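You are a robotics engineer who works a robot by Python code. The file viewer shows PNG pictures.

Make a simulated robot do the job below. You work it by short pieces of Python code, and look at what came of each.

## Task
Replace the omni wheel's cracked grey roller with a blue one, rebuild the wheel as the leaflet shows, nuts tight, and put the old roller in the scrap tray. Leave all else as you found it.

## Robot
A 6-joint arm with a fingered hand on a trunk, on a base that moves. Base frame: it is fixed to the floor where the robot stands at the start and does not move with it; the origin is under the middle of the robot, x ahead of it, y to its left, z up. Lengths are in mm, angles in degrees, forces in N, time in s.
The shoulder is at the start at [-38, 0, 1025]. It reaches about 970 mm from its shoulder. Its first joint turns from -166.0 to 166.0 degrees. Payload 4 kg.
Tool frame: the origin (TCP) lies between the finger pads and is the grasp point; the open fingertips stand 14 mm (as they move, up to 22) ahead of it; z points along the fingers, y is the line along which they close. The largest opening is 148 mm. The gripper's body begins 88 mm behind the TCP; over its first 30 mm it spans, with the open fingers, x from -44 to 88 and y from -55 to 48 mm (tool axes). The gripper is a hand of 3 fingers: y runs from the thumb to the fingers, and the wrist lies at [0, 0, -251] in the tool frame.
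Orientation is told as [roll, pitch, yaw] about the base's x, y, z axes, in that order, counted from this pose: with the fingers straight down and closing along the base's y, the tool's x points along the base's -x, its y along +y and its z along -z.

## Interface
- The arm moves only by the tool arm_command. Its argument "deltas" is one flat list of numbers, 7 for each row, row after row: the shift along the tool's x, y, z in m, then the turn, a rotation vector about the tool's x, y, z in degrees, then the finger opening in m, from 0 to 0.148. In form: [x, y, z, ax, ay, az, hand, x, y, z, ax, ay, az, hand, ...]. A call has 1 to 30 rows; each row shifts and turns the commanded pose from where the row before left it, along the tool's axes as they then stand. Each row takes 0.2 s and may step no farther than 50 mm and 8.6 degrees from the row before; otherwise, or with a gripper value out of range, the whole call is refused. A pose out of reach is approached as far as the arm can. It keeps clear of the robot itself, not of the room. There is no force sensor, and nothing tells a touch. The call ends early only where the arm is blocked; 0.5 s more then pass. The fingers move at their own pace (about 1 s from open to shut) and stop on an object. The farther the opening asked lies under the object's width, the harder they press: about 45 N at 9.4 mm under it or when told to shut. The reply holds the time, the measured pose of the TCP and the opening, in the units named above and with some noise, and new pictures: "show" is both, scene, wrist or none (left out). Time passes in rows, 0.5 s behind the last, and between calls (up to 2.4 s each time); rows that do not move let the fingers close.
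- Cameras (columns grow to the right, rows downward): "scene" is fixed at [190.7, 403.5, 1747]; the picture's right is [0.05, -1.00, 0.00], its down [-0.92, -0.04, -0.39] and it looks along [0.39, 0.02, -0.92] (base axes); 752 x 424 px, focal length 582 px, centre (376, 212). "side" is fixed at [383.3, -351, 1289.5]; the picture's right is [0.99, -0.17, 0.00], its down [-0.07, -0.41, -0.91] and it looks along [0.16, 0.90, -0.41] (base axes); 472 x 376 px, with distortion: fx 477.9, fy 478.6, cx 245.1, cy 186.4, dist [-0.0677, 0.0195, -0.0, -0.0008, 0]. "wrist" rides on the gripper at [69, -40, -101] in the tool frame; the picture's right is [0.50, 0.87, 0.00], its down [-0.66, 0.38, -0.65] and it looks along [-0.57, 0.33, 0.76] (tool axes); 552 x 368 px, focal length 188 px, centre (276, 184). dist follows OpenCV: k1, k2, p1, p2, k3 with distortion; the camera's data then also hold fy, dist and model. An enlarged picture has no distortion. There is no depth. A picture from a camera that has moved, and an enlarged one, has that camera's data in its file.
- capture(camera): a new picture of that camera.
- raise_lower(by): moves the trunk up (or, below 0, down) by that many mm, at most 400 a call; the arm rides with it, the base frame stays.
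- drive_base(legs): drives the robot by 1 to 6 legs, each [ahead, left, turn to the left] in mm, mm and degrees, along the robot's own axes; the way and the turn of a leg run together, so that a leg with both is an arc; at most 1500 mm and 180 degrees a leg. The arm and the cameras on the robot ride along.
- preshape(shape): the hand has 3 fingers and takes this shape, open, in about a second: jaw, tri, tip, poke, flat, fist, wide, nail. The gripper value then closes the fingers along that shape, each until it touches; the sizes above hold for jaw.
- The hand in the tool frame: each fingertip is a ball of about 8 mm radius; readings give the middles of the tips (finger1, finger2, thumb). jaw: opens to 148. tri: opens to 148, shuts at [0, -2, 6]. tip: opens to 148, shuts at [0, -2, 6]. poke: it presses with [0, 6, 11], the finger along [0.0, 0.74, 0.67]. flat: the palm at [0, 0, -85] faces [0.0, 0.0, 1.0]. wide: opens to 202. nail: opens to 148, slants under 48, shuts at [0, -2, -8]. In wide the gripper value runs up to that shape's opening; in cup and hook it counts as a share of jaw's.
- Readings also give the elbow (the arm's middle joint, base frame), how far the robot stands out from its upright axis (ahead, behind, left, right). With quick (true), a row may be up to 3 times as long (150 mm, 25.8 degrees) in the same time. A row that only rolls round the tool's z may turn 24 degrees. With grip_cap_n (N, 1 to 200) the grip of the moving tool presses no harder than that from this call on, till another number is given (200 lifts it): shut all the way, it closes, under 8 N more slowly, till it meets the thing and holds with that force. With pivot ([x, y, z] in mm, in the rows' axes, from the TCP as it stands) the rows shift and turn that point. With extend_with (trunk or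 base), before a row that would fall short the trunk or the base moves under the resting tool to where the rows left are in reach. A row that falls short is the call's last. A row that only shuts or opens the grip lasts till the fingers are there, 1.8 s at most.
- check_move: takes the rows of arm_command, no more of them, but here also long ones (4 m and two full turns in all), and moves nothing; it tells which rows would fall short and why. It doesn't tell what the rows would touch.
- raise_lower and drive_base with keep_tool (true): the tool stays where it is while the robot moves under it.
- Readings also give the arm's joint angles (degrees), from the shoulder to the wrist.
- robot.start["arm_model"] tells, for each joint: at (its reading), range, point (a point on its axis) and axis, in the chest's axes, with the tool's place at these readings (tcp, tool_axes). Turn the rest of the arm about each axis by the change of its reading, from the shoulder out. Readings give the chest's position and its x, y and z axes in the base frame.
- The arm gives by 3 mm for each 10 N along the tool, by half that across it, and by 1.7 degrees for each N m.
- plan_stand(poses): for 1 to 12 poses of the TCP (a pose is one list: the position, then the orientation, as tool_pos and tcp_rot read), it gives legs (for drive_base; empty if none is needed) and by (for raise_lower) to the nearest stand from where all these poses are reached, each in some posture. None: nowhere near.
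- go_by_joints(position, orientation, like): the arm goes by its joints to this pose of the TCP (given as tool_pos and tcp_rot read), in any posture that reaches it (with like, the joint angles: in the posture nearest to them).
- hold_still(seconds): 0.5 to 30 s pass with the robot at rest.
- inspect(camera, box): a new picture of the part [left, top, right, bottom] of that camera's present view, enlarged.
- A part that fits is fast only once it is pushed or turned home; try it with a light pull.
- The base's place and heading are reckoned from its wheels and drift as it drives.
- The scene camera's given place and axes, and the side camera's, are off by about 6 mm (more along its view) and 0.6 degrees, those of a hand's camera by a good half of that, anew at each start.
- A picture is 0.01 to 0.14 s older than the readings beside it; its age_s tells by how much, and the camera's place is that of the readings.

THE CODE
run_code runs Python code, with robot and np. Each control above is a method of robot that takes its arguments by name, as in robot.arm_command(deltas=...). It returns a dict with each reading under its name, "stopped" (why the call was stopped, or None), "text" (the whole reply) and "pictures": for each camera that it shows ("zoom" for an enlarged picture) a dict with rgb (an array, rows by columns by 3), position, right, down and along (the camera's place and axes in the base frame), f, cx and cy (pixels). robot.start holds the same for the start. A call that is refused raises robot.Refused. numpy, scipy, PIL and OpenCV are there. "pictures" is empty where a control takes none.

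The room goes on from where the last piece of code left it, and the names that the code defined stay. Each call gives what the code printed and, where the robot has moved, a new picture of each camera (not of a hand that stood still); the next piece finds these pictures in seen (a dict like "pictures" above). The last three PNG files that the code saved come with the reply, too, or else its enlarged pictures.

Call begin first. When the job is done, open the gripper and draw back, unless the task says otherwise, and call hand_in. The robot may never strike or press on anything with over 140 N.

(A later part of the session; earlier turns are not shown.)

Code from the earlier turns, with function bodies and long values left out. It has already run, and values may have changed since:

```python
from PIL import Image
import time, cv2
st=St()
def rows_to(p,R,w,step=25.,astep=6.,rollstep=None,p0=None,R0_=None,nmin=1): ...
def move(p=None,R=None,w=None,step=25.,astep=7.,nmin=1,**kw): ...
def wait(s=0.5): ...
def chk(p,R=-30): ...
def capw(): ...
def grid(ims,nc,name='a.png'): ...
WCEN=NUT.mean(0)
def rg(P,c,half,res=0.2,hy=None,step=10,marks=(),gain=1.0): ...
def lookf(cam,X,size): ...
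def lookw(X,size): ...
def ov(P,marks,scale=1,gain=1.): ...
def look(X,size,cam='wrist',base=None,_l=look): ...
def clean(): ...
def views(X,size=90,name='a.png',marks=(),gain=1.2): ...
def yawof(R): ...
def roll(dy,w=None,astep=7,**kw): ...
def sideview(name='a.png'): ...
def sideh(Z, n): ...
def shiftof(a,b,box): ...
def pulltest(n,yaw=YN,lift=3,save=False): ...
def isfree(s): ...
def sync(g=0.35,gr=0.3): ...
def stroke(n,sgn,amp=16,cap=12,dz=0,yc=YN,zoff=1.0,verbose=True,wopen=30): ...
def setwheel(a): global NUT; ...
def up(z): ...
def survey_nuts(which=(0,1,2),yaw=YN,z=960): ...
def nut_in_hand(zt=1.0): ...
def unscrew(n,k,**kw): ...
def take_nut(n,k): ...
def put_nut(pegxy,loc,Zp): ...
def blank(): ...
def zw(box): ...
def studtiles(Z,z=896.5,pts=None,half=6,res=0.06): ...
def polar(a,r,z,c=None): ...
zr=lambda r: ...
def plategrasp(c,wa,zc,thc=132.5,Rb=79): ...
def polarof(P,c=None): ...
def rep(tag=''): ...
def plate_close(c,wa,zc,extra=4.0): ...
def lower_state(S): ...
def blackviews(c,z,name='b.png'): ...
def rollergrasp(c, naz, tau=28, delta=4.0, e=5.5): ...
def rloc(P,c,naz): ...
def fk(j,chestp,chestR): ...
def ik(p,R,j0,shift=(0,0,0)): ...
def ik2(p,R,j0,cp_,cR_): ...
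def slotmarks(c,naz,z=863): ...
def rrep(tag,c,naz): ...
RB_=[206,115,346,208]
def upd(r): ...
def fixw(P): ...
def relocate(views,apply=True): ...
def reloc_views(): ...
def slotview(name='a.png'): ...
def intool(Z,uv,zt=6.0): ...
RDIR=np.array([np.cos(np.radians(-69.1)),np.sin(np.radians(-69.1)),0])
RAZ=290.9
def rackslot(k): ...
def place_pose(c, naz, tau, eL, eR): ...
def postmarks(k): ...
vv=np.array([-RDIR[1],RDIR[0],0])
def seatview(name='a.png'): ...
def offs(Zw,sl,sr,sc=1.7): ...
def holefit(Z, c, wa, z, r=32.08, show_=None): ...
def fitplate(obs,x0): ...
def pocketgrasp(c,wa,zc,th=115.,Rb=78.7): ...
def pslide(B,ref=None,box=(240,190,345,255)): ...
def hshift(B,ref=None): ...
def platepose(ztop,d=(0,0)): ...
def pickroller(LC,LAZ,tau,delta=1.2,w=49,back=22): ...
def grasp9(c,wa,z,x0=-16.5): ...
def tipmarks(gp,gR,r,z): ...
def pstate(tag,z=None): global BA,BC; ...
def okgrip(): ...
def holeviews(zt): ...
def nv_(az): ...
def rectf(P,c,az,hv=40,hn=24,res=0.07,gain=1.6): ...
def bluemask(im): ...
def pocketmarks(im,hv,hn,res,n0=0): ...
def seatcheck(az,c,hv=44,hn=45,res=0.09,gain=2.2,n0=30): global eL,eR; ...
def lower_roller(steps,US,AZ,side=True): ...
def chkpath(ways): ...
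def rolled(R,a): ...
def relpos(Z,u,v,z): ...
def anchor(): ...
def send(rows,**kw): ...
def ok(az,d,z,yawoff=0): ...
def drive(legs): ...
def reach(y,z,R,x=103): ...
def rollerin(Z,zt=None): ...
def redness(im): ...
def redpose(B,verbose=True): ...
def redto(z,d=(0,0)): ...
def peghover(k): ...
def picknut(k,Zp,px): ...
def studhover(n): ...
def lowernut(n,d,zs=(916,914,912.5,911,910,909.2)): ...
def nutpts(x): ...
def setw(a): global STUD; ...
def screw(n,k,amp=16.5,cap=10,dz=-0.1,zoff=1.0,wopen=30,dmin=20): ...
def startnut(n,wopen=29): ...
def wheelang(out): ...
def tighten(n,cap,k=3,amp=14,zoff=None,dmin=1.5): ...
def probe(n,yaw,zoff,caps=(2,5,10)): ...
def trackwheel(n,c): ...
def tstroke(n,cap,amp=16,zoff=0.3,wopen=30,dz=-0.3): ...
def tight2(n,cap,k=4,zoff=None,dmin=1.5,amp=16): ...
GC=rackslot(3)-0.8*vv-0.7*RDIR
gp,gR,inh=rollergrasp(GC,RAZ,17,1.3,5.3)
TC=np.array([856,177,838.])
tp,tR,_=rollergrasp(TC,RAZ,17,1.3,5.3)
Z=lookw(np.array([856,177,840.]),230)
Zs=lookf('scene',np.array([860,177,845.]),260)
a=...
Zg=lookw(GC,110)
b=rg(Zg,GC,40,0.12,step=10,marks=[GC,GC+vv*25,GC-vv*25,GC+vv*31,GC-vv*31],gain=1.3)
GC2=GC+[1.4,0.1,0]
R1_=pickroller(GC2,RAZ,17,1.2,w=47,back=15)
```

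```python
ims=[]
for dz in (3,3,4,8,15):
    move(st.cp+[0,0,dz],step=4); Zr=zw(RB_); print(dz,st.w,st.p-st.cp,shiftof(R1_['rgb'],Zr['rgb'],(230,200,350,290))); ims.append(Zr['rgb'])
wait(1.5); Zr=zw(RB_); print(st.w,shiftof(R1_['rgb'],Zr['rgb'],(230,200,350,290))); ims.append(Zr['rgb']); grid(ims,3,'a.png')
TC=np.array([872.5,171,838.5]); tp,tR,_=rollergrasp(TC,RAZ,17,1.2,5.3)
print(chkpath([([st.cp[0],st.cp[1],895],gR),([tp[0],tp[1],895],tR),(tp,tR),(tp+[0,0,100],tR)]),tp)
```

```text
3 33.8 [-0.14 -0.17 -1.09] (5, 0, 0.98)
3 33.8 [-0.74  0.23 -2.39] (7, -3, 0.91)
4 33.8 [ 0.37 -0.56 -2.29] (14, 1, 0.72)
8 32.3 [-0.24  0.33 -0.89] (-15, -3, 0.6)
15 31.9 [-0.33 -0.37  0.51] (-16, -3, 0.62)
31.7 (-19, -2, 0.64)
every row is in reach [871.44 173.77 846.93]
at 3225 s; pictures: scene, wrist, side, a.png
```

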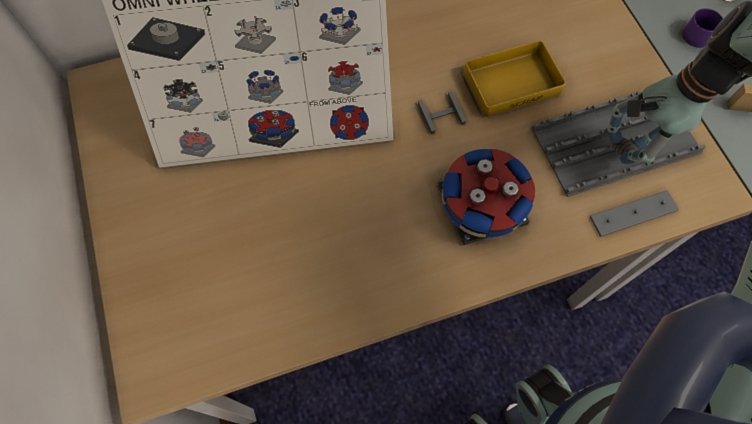

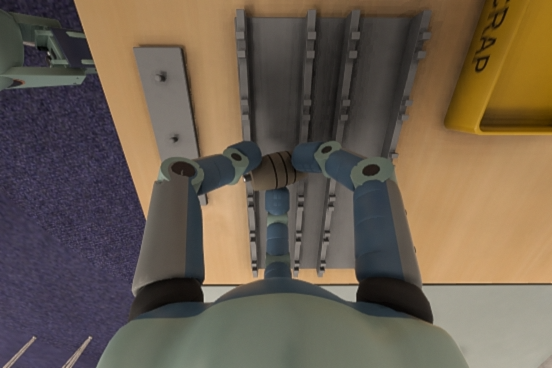

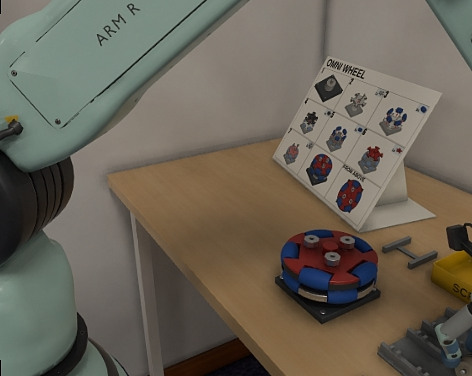

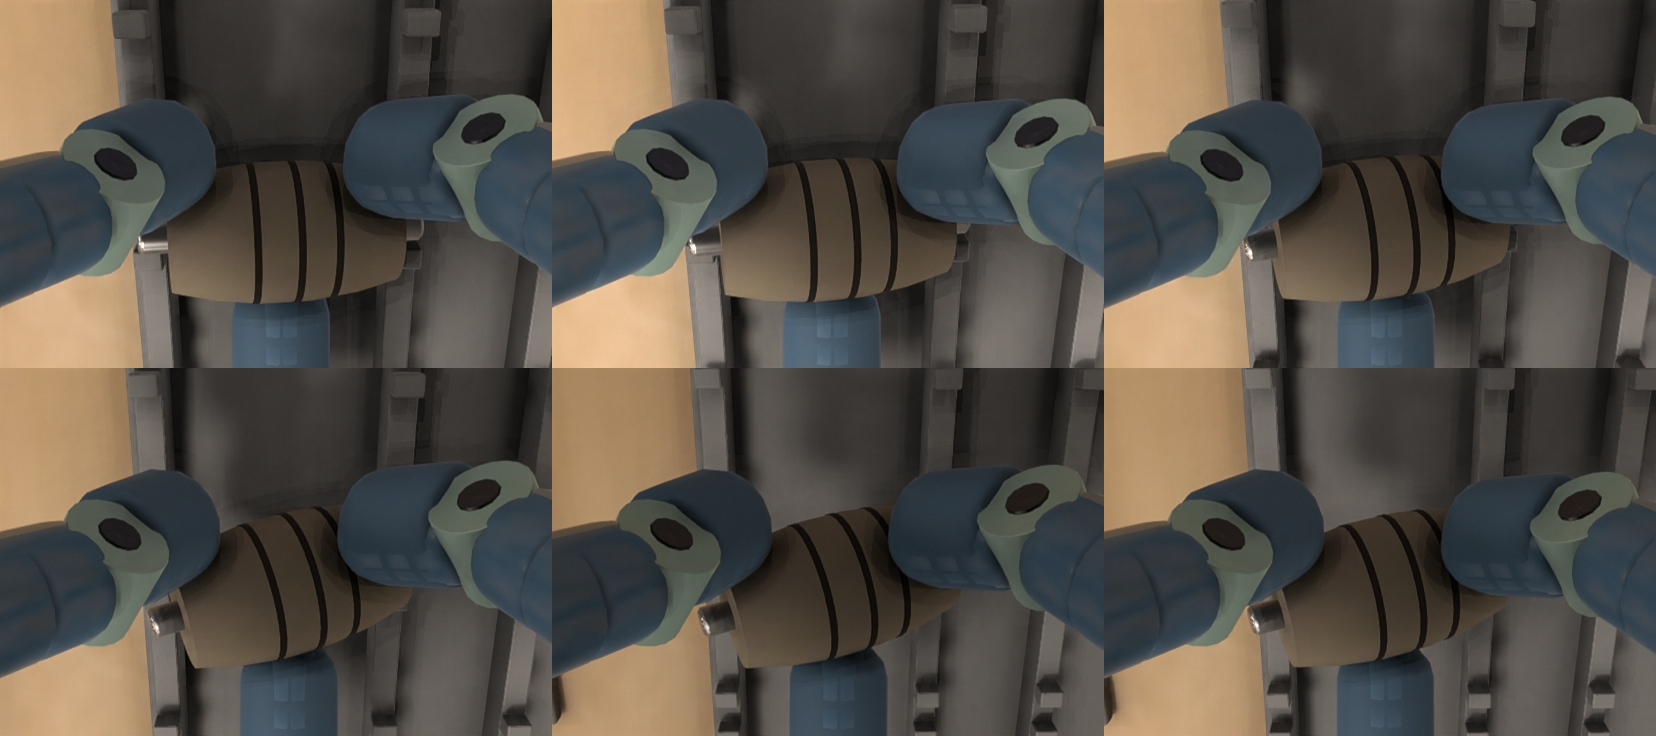

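```python
Zr2=zw(RB_); s=shiftof(Zr['rgb'],Zr2['rgb'],(230,200,350,290)); s2=shiftof(Zr['rgb'],Zr2['rgb'],(140,240,230,305)); print(s,s2,st.w)
ims=[Zr['rgb'],Zr2['rgb']]
if max(abs(s[0]),abs(s[1]),abs(s2[0]),abs(s2[1]))<=4:
    mid=np.array([790,85,897.])
    send(rows_to(mid,gR,0,step=18,astep=7)+rows_to([tp[0],tp[1],897],tR,0,step=18,astep=7,p0=mid,R0_=gR)+rows_to([tp[0],tp[1],868],tR,0,step=10,astep=7,p0=np.array([tp[0],tp[1],897]),R0_=tR)) if False else None
    move([st.cp[0]+20,st.cp[1]+20,897],step=12); move([tp[0],tp[1],897],tR,step=20); Zr3=zw(RB_); ims.append(Zr3['rgb']); print(st.w,st.p-st.cp)
    move([tp[0],tp[1],866],step=10); Zr4=zw(RB_); ims.append(Zr4['rgb']); print(st.w,st.p-st.cp)
grid(ims,2,'a.png')
Image.fromarray(ov(lookf('scene',TC,220),[],1.6,1.3)).save('b.png')
```

```text
(0, 0, 1.0) (0, 0, 1.0) 31.7
31.0 [-1.72  1.6  -1.16]
31.0 [ 0.09  0.61 -1.96]
at 3230 s; pictures: scene, wrist, side, a.png, b.png
```

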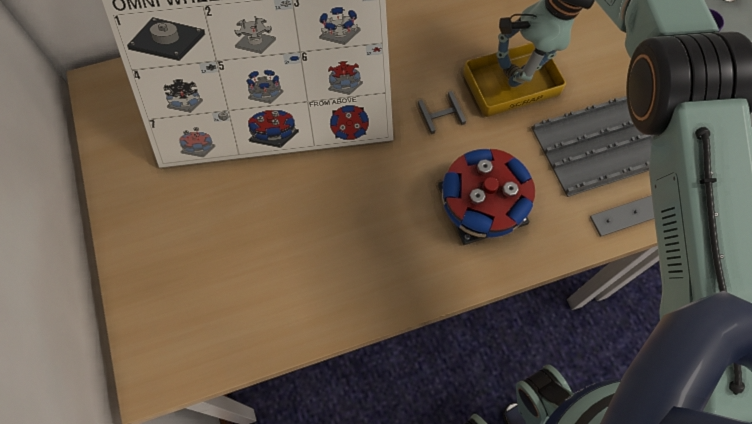

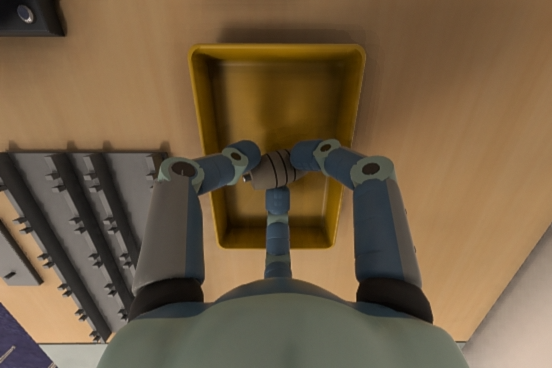

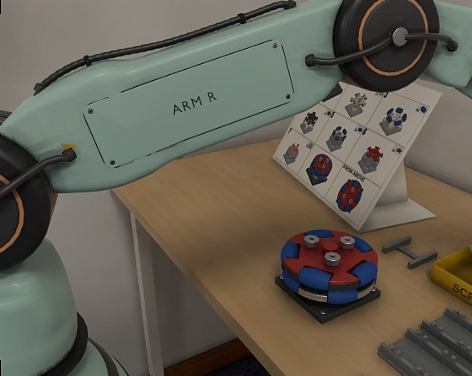

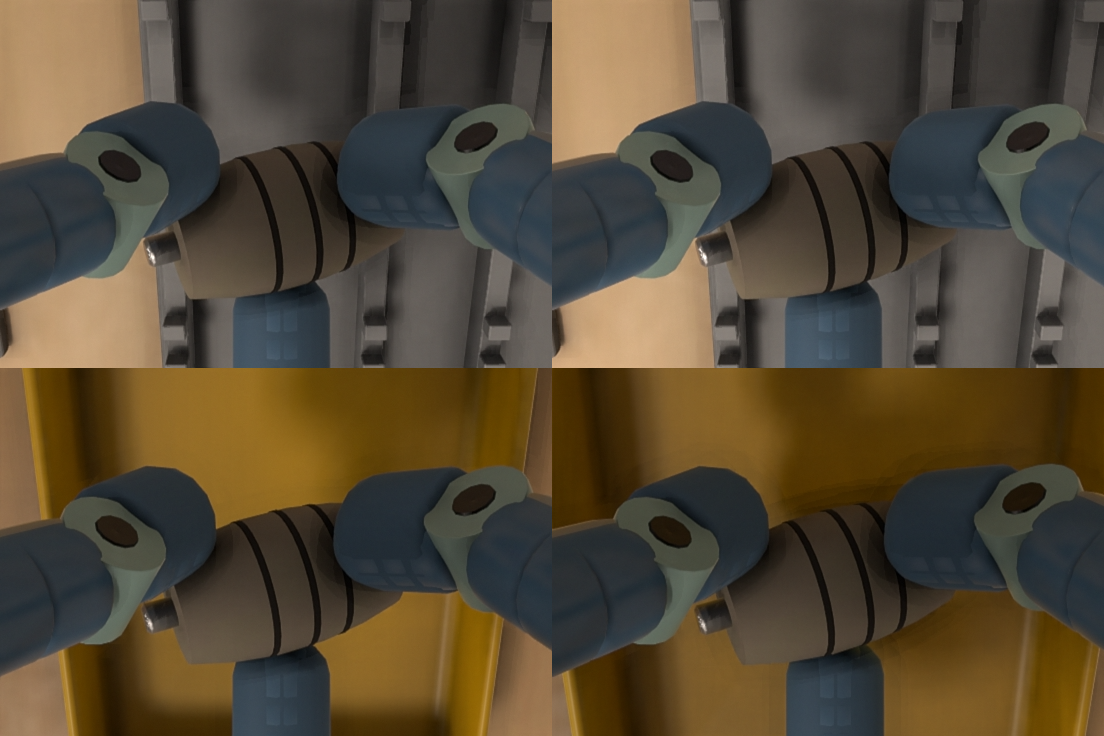

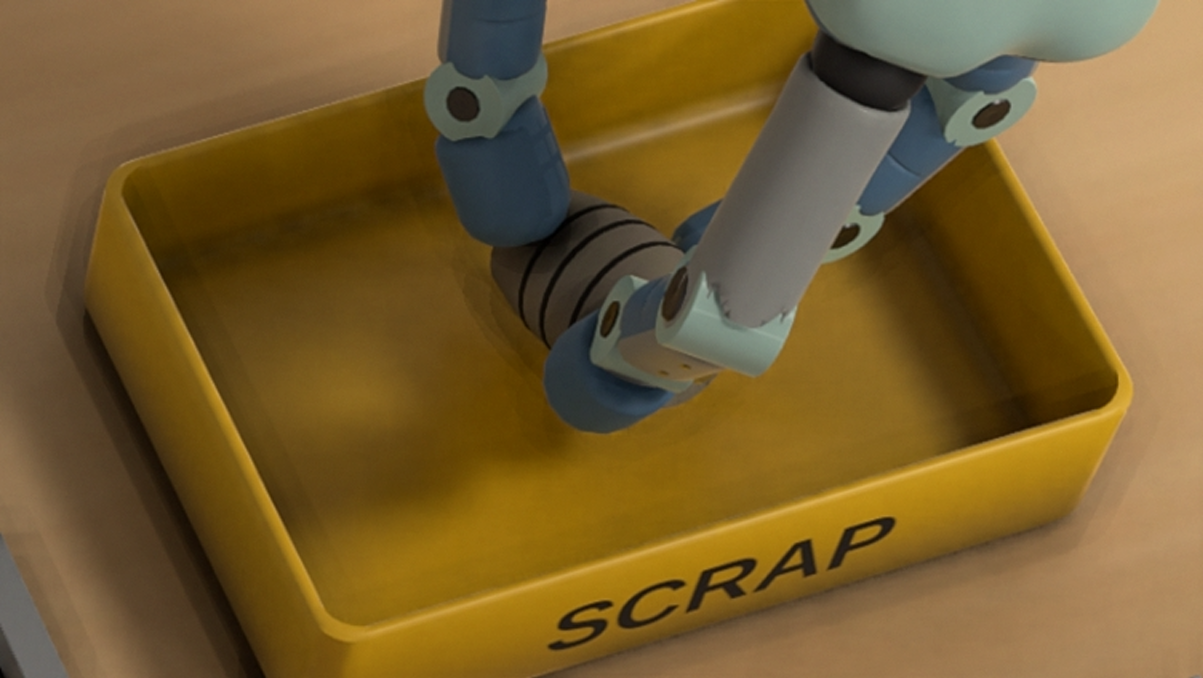

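```python
ims=[]
for z in (863,860.5,858,856,854,852,850.5):
    move([tp[0],tp[1],z],step=3); Zq=zw(RB_); s=shiftof(Zr4['rgb'],Zq['rgb'],(230,200,350,290)); print(z,st.w,st.p-st.cp,s); ims.append(Zq['rgb'])
    if max(abs(s[0]),abs(s[1]))>6 or s[2]<0.85: break
grid(ims[-3:],3,'a.png')
Image.fromarray(ov(lookf('scene',TC,220),[],1.3,1.3)).save('b.png')
```

```text
863 31.3 [-0.5  -0.49 -2.26] (1, 1, 0.98)
860.5 31.3 [ 0.2  -0.19 -0.56] (1, 1, 0.97)
858 31.3 [-0.52  1.51 -2.26] (0, 1, 0.96)
856 31.3 [-0.81  1.   -1.26] (0, 1, 0.95)
854 30.6 [ 0.59  0.81 -0.36] (-5, 2, 0.91)
852 31.5 [0.39 0.41 0.64] (-8, 4, 0.85)
at 3234 s; pictures: scene, wrist, side, a.png, b.png
```

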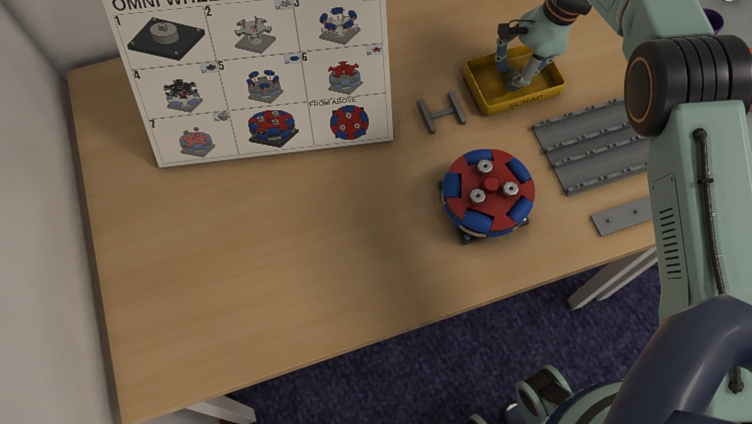

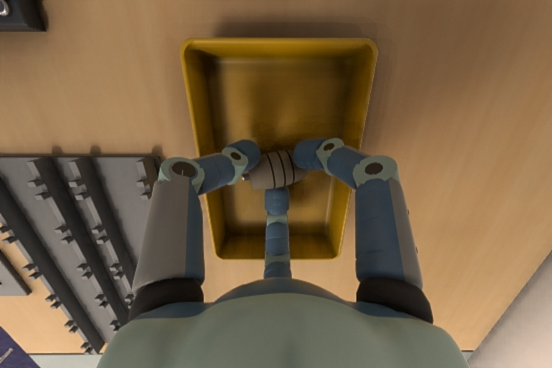

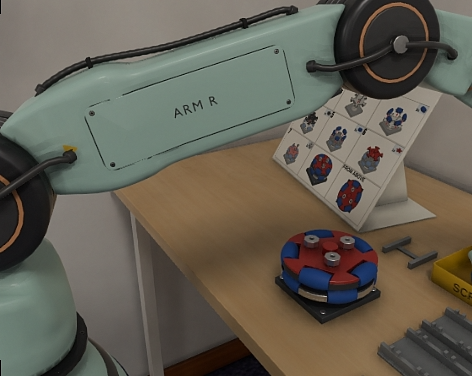

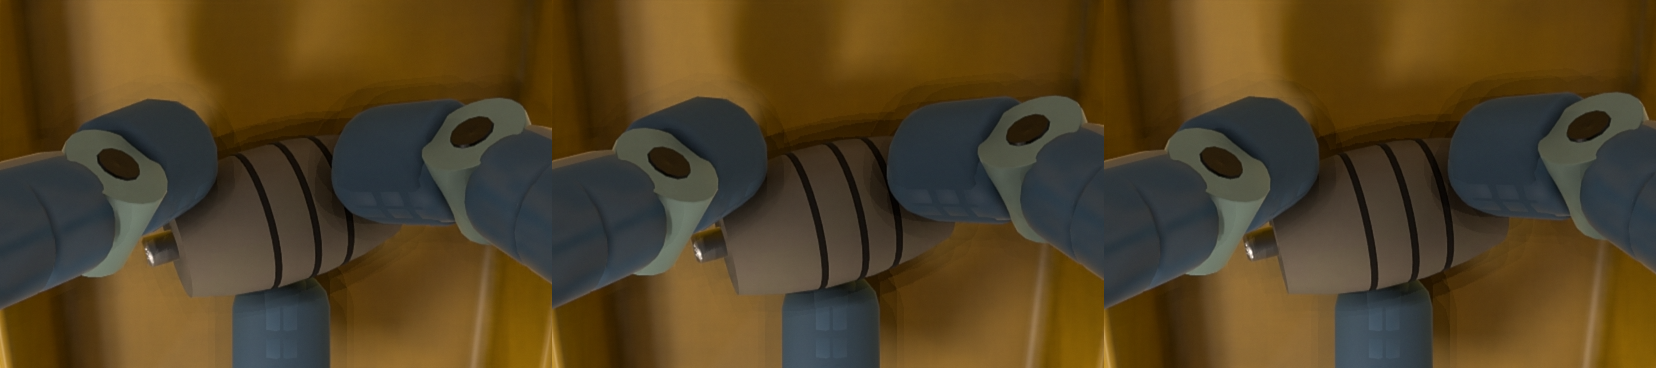

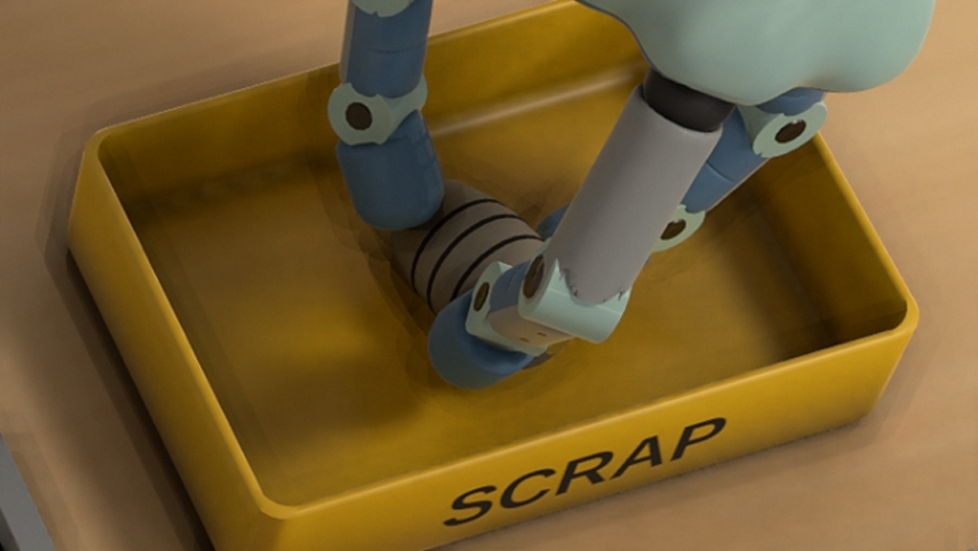

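```python
move([tp[0],tp[1],850],step=2); move(w=36); move(w=42); move(w=47); wait(1.0); print(st.w,st.p-st.cp)
a=zw(RB_)['rgb']
move(st.cp+[0,0,15],step=5); move(st.cp+[0,0,70],step=15); wait(1.5)
b=zw(RB_)['rgb']; grid([a,b],2,'a.png')
Image.fromarray(ov(lookf('scene',TC,220),[],1.3,1.3)).save('b.png')
```

```text
46.2 [-1.1  -0.2  -0.16]
at 3241 s; pictures: scene, wrist, side, a.png, b.png
```

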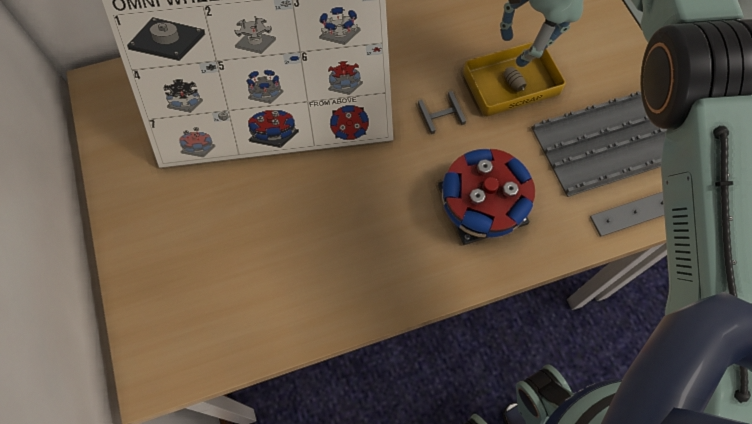

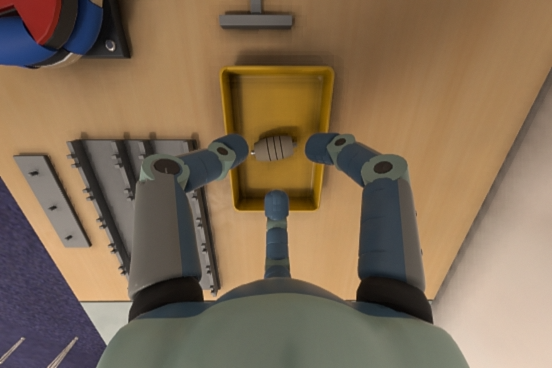

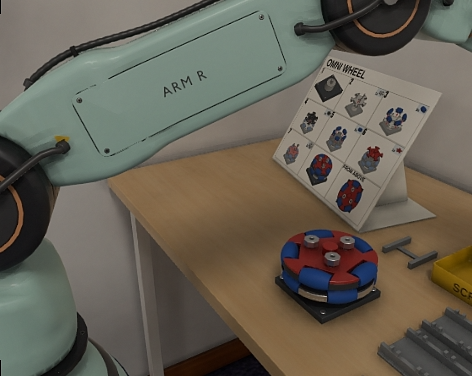

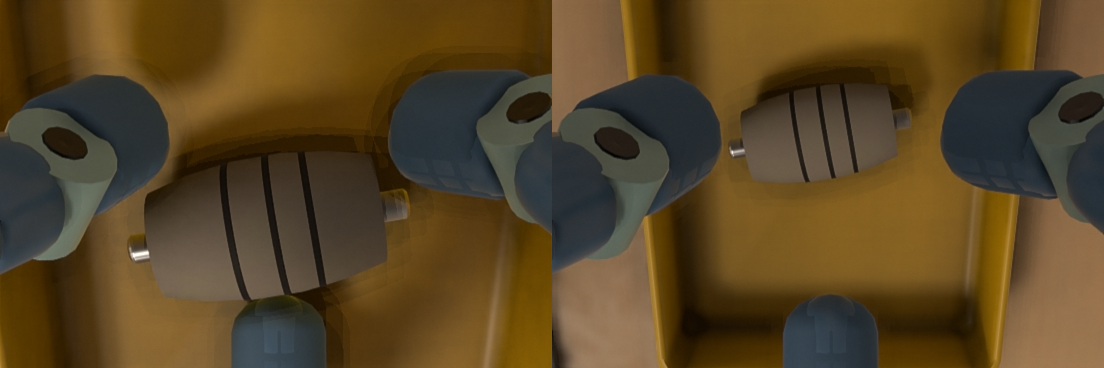

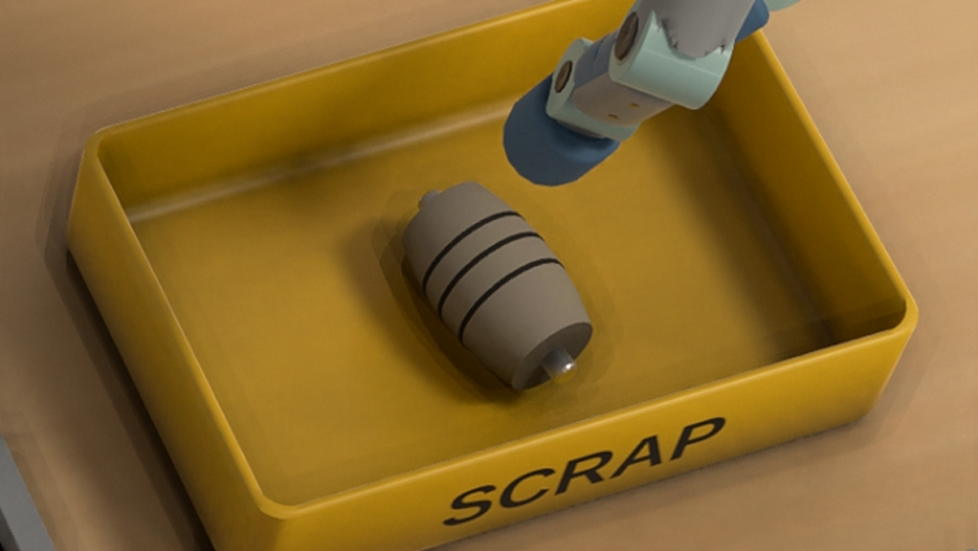

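```python
move(st.cp+[0,0,45],step=20)
print(chkpath([([WCEN[0]+40,WCEN[1]-60,990],-90),([WCEN[0],WCEN[1],990],-90)]))
move([WCEN[0]+60,WCEN[1]-60,990],-90,w=120,step=30); ims=[]
views=[]
for yaw in (-102,-30,42):
    az=np.radians(yaw+30); d=np.array([np.cos(az),np.sin(az),0])
    p=np.array([WCEN[0],WCEN[1],985])-d*85
    c=chk(p,yaw); print(yaw,p,c)
    if 'every row' not in c: continue
    move(p,yaw,step=30); wait(.5); Z=lookw(WCEN+[0,0,-35],200); ims.append(cv2.resize(np.clip(Z['rgb']*1.2,0,255).astype(np.uint8),None,fx=1.4,fy=1.4))
grid(ims,2,'a.png')
Zl=lookf('scene',np.array([800,620,900.]),420); Image.fromarray(ov(Zl,[],2,1.2)).save('b.png')
Image.fromarray(cv2.resize(robot.start['pictures']['scene']['rgb'],None,fx=1.6,fy=1.6)).save('c.png')
```

```text
every row is in reach
-102 [590.51 318.15 985.  ] every row is in reach
-30 [531.78 237.31 985.  ] every row is in reach
42 [590.51 156.47 985.  ] every row is in reach
at 3253 s; pictures: scene, wrist, side, a.png, b.png, c.png
```

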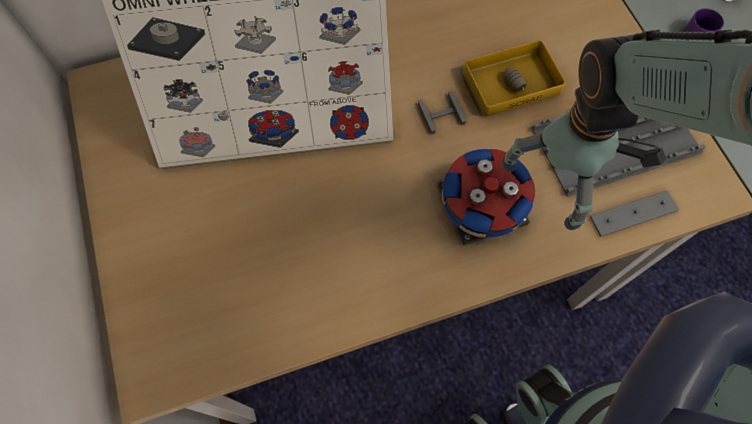

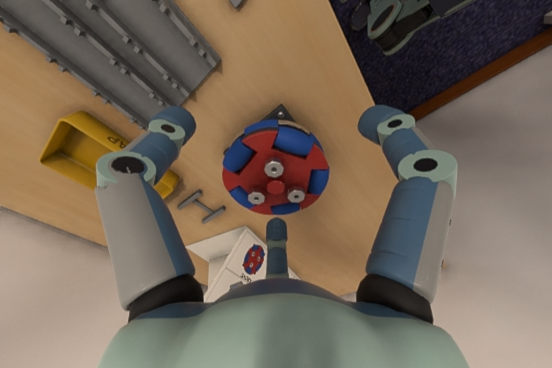

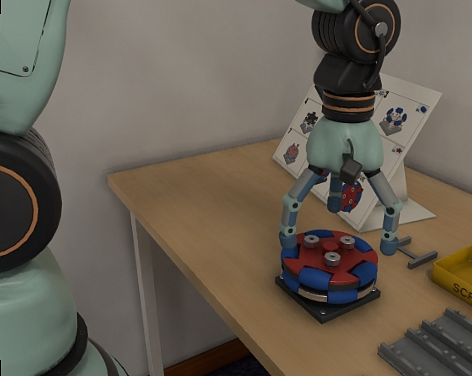

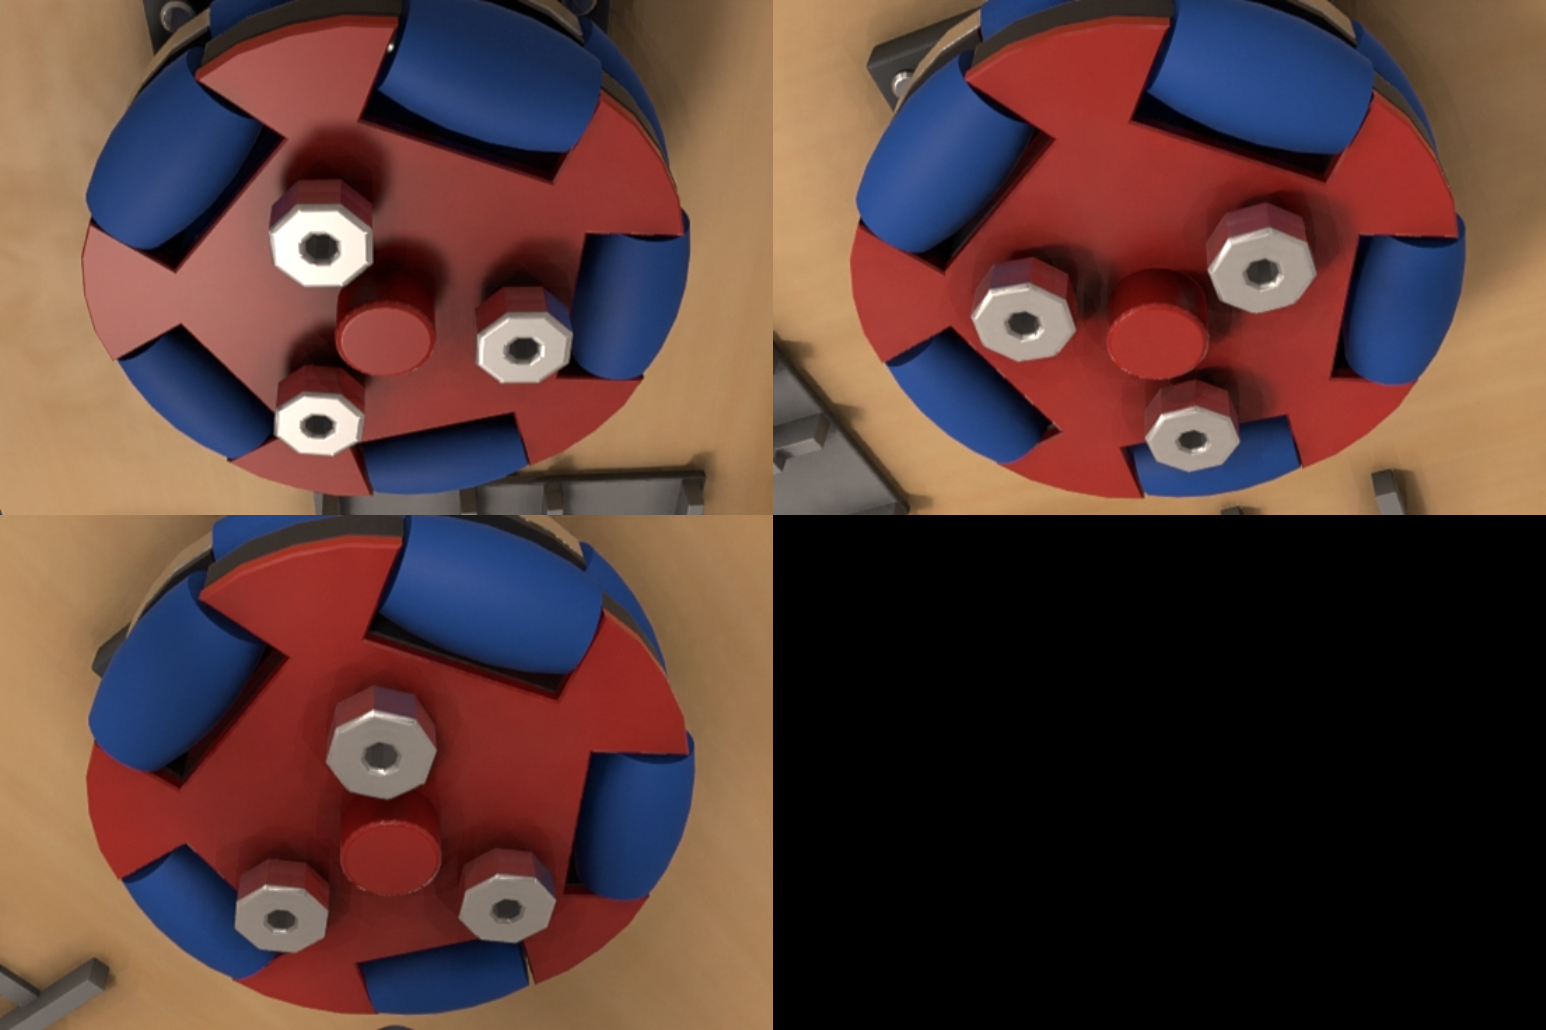

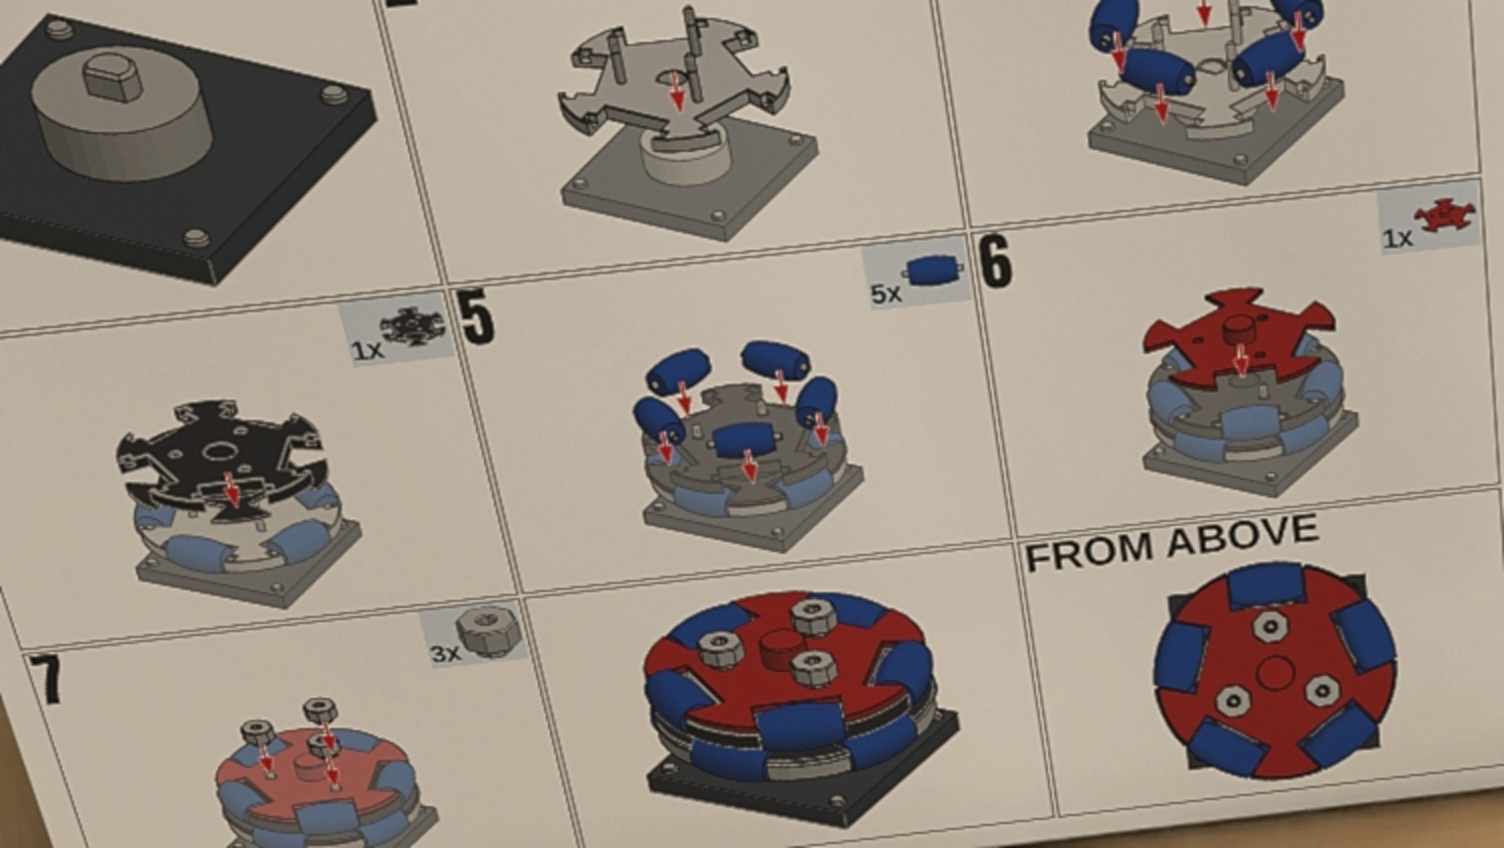

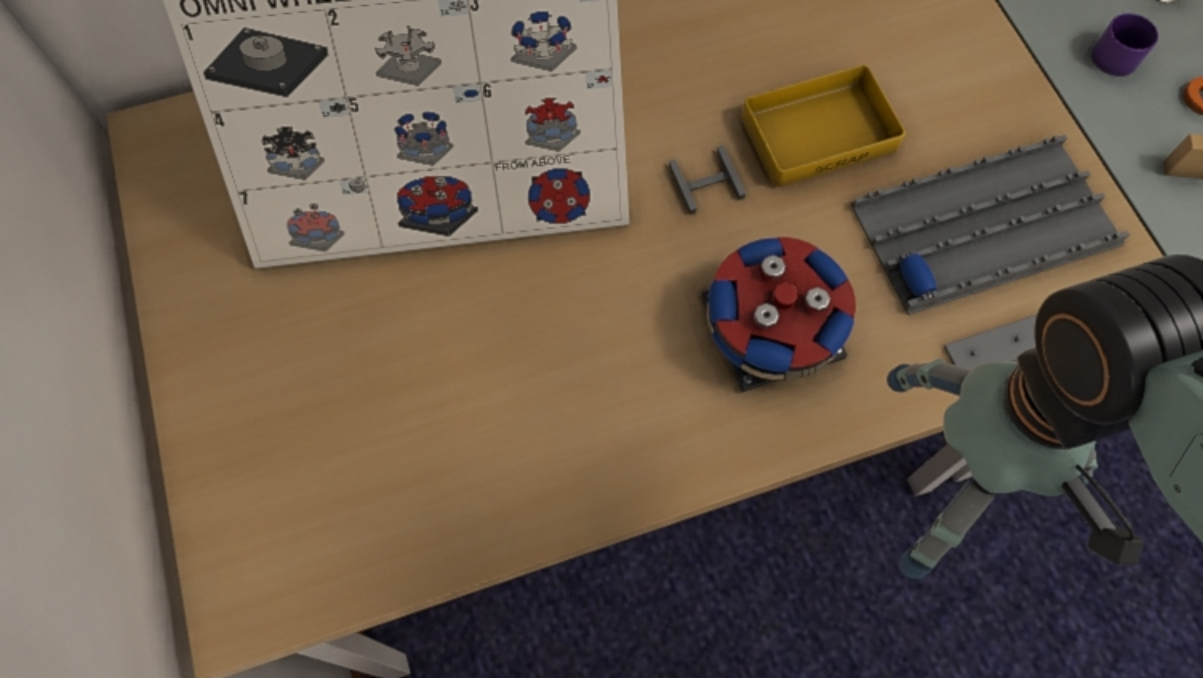

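```python
move([WCEN[0],WCEN[1]-40,1000],-30,w=100,step=30); move([WCEN[0],WCEN[1]-20,1000],-110,step=30)
ims=[]
for yaw in (-190,):
    az=np.radians(yaw+30); d=np.array([np.cos(az),np.sin(az),0])
    p=np.array([WCEN[0],WCEN[1],965])-d*105
    c=chkpath([([p[0],p[1],1000],yaw),(p,yaw)]); print(yaw,p,c)
    if 'every row' not in c: continue
    move([p[0],p[1],1000],yaw,step=30); move(p,yaw); wait(.5); Z=lookw(WCEN+[0,0,-40]-d*25,250); ims.append(cv2.resize(np.clip(Z['rgb']*1.25,0,255).astype(np.uint8),None,fx=2,fy=2))
    up(1000)
grid(ims,1,'a.png')
```

```text
-190 [715.45 273.22 965.  ] every row is in reach
at 3263 s; pictures: scene, wrist, side, a.png
```

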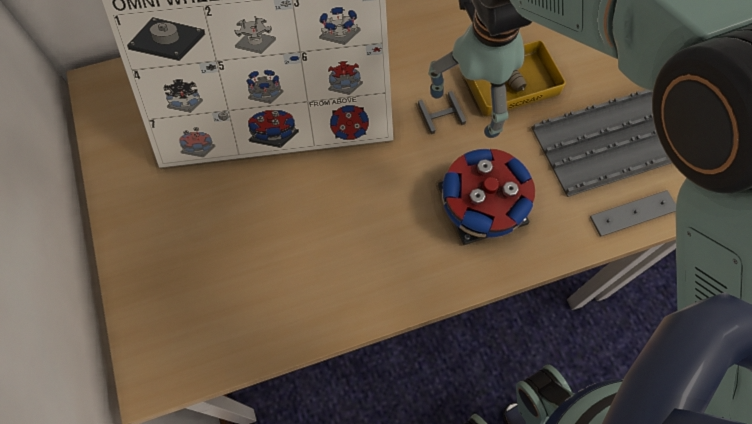

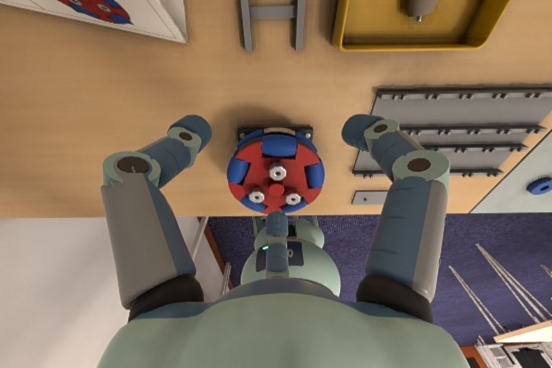

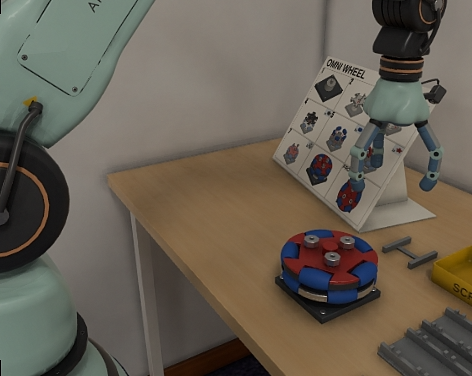

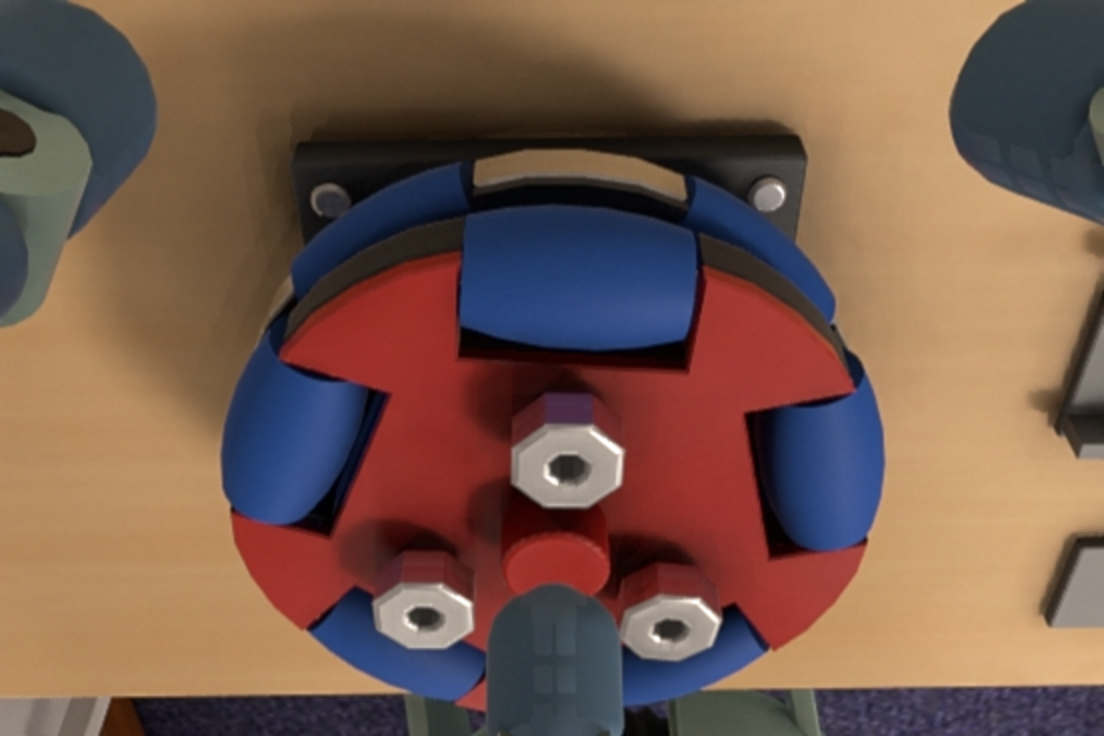

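```python
move([WCEN[0],WCEN[1]-40,1010],-110,step=30)
print(chkpath([([520,110,1030],-30)]))
move([520,110,1030],-30,w=148,step=30,grip_cap_n=200); wait(2)
Sn=robot.capture(camera='scene')['pictures']['scene']['rgb']; S0_=robot.start['pictures']['scene']['rgb']
Dn=robot.capture(camera='side')['pictures']['side']['rgb']; D0_=robot.start['pictures']['side']['rgb']
bl=lambda a,b:((a.astype(int)+b)//2).astype(np.uint8)
Zf=lookf('side',WCEN+[0,0,-25],190)
Image.fromarray(cv2.resize(bl(Sn,S0_)[0:270,380:752],None,fx=3.2,fy=3.2,interpolation=cv2.INTER_CUBIC)).save('a.png')
grid([cv2.resize(x[215:330,265:395],None,fx=5,fy=5,interpolation=cv2.INTER_CUBIC) for x in (D0_,Dn)],2,'b.png')
Image.fromarray(ov(Zf,[],2,1.3)).save('c.png'); print(st.r['text'])
```

```text
every row is in reach
time: 3270.7
tool_pos: [521.4, 107.6, 1028.2]
tcp_rot: [-0.1, -0.1, -30.5]
grip_width: 147.0
shape: jaw
fingertips: [[71.8, 40.6, 6.7], [-70.3, 40.8, 6.2], [-0.1, -82.2, 5.6]]
joint angles: [27.6, -8.4, 0.0, 134.9, 4.8, 46.5, -55.4]
elbow: [245.5, 85.3, 1489.7]
trunk travel left (down, up): [-267.0, 49.0]
robot x, y, heading: [240.6, 73.5, 34.9]
stands out: [328.0, 283.0, 382.0, 260.0]
chest position: [194.8, 40.7, 1121.2]
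chest axes: [[0.8127, 0.5656, -0.1399], [-0.5712, 0.8208, 0.0], [0.1148, 0.0799, 0.9902]]
at 3271 s; pictures: scene, wrist, side, a.png, b.png, c.png
```

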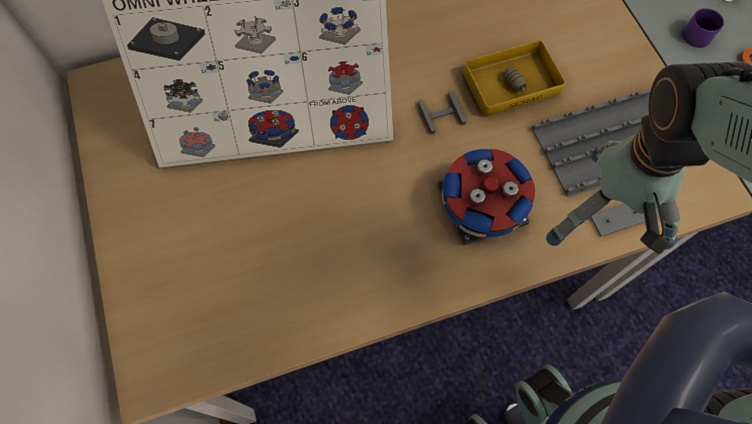

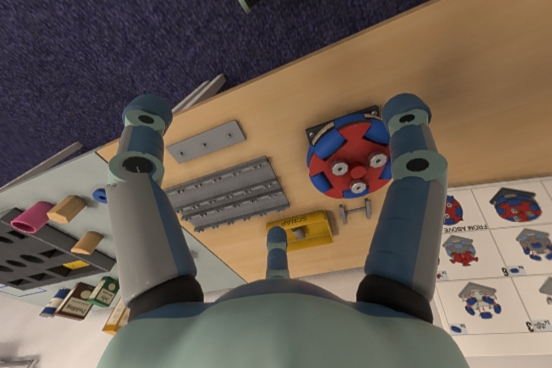

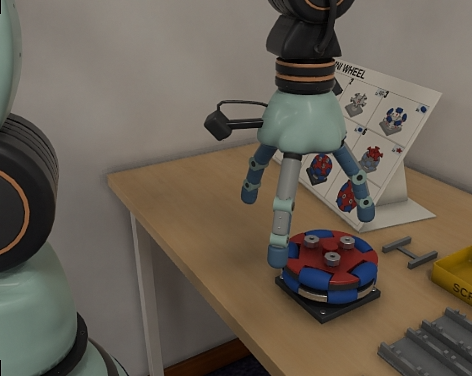

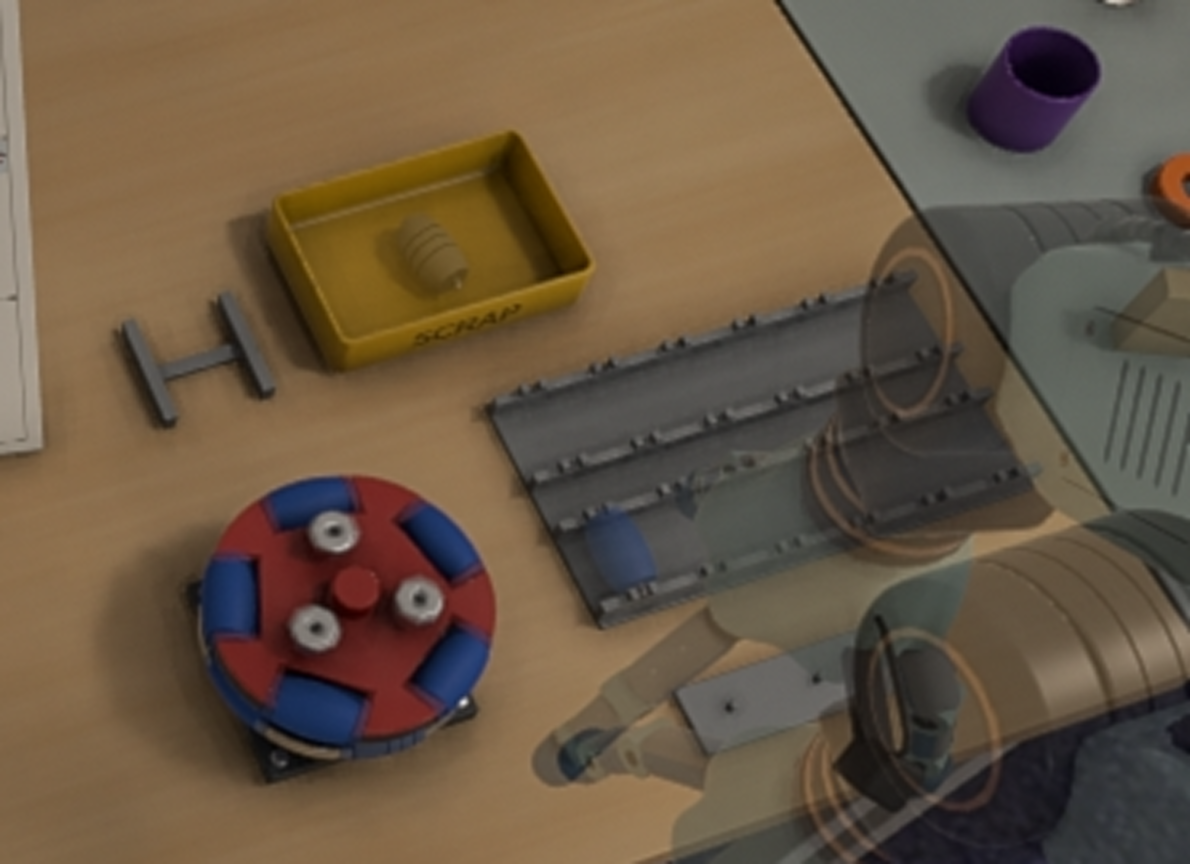

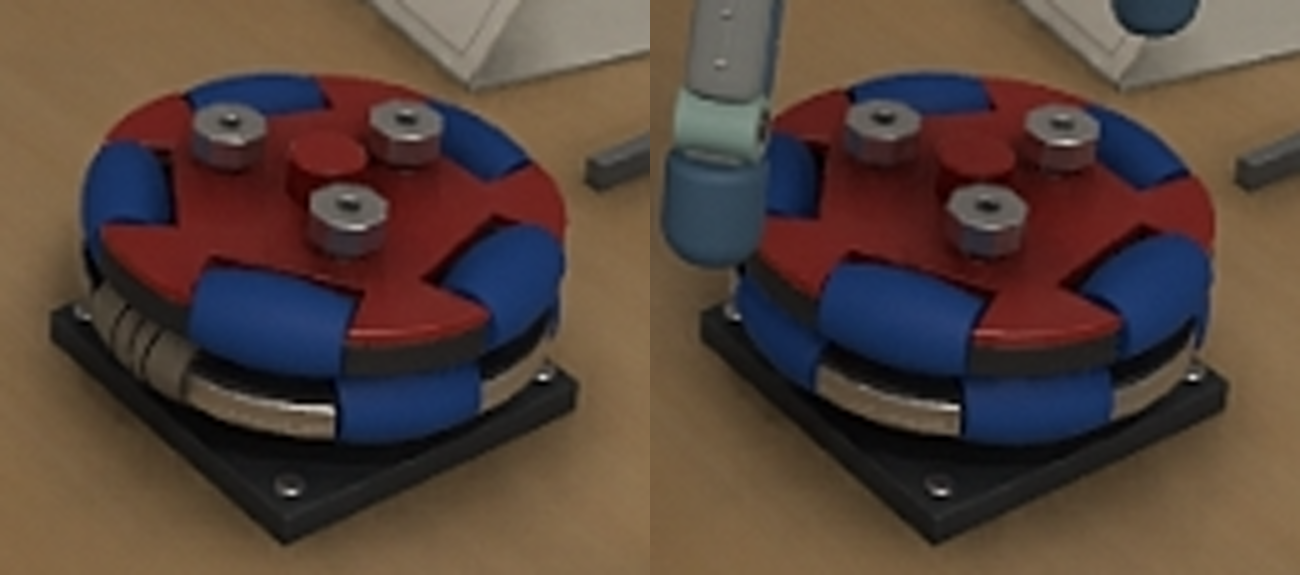

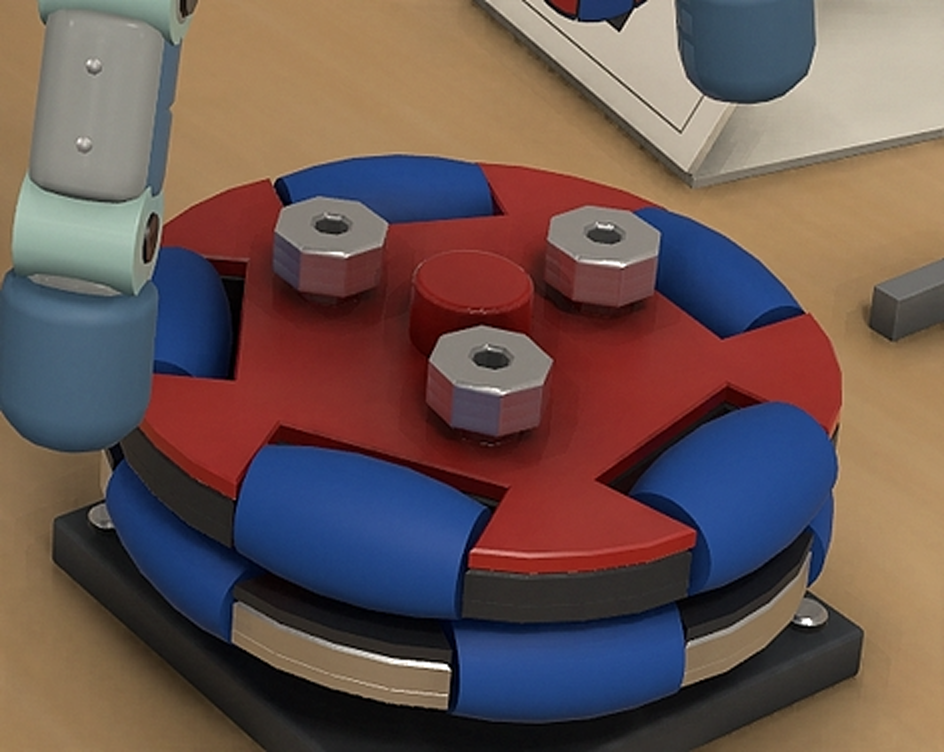

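Request:
hand_in()

```text
Handed in.
```

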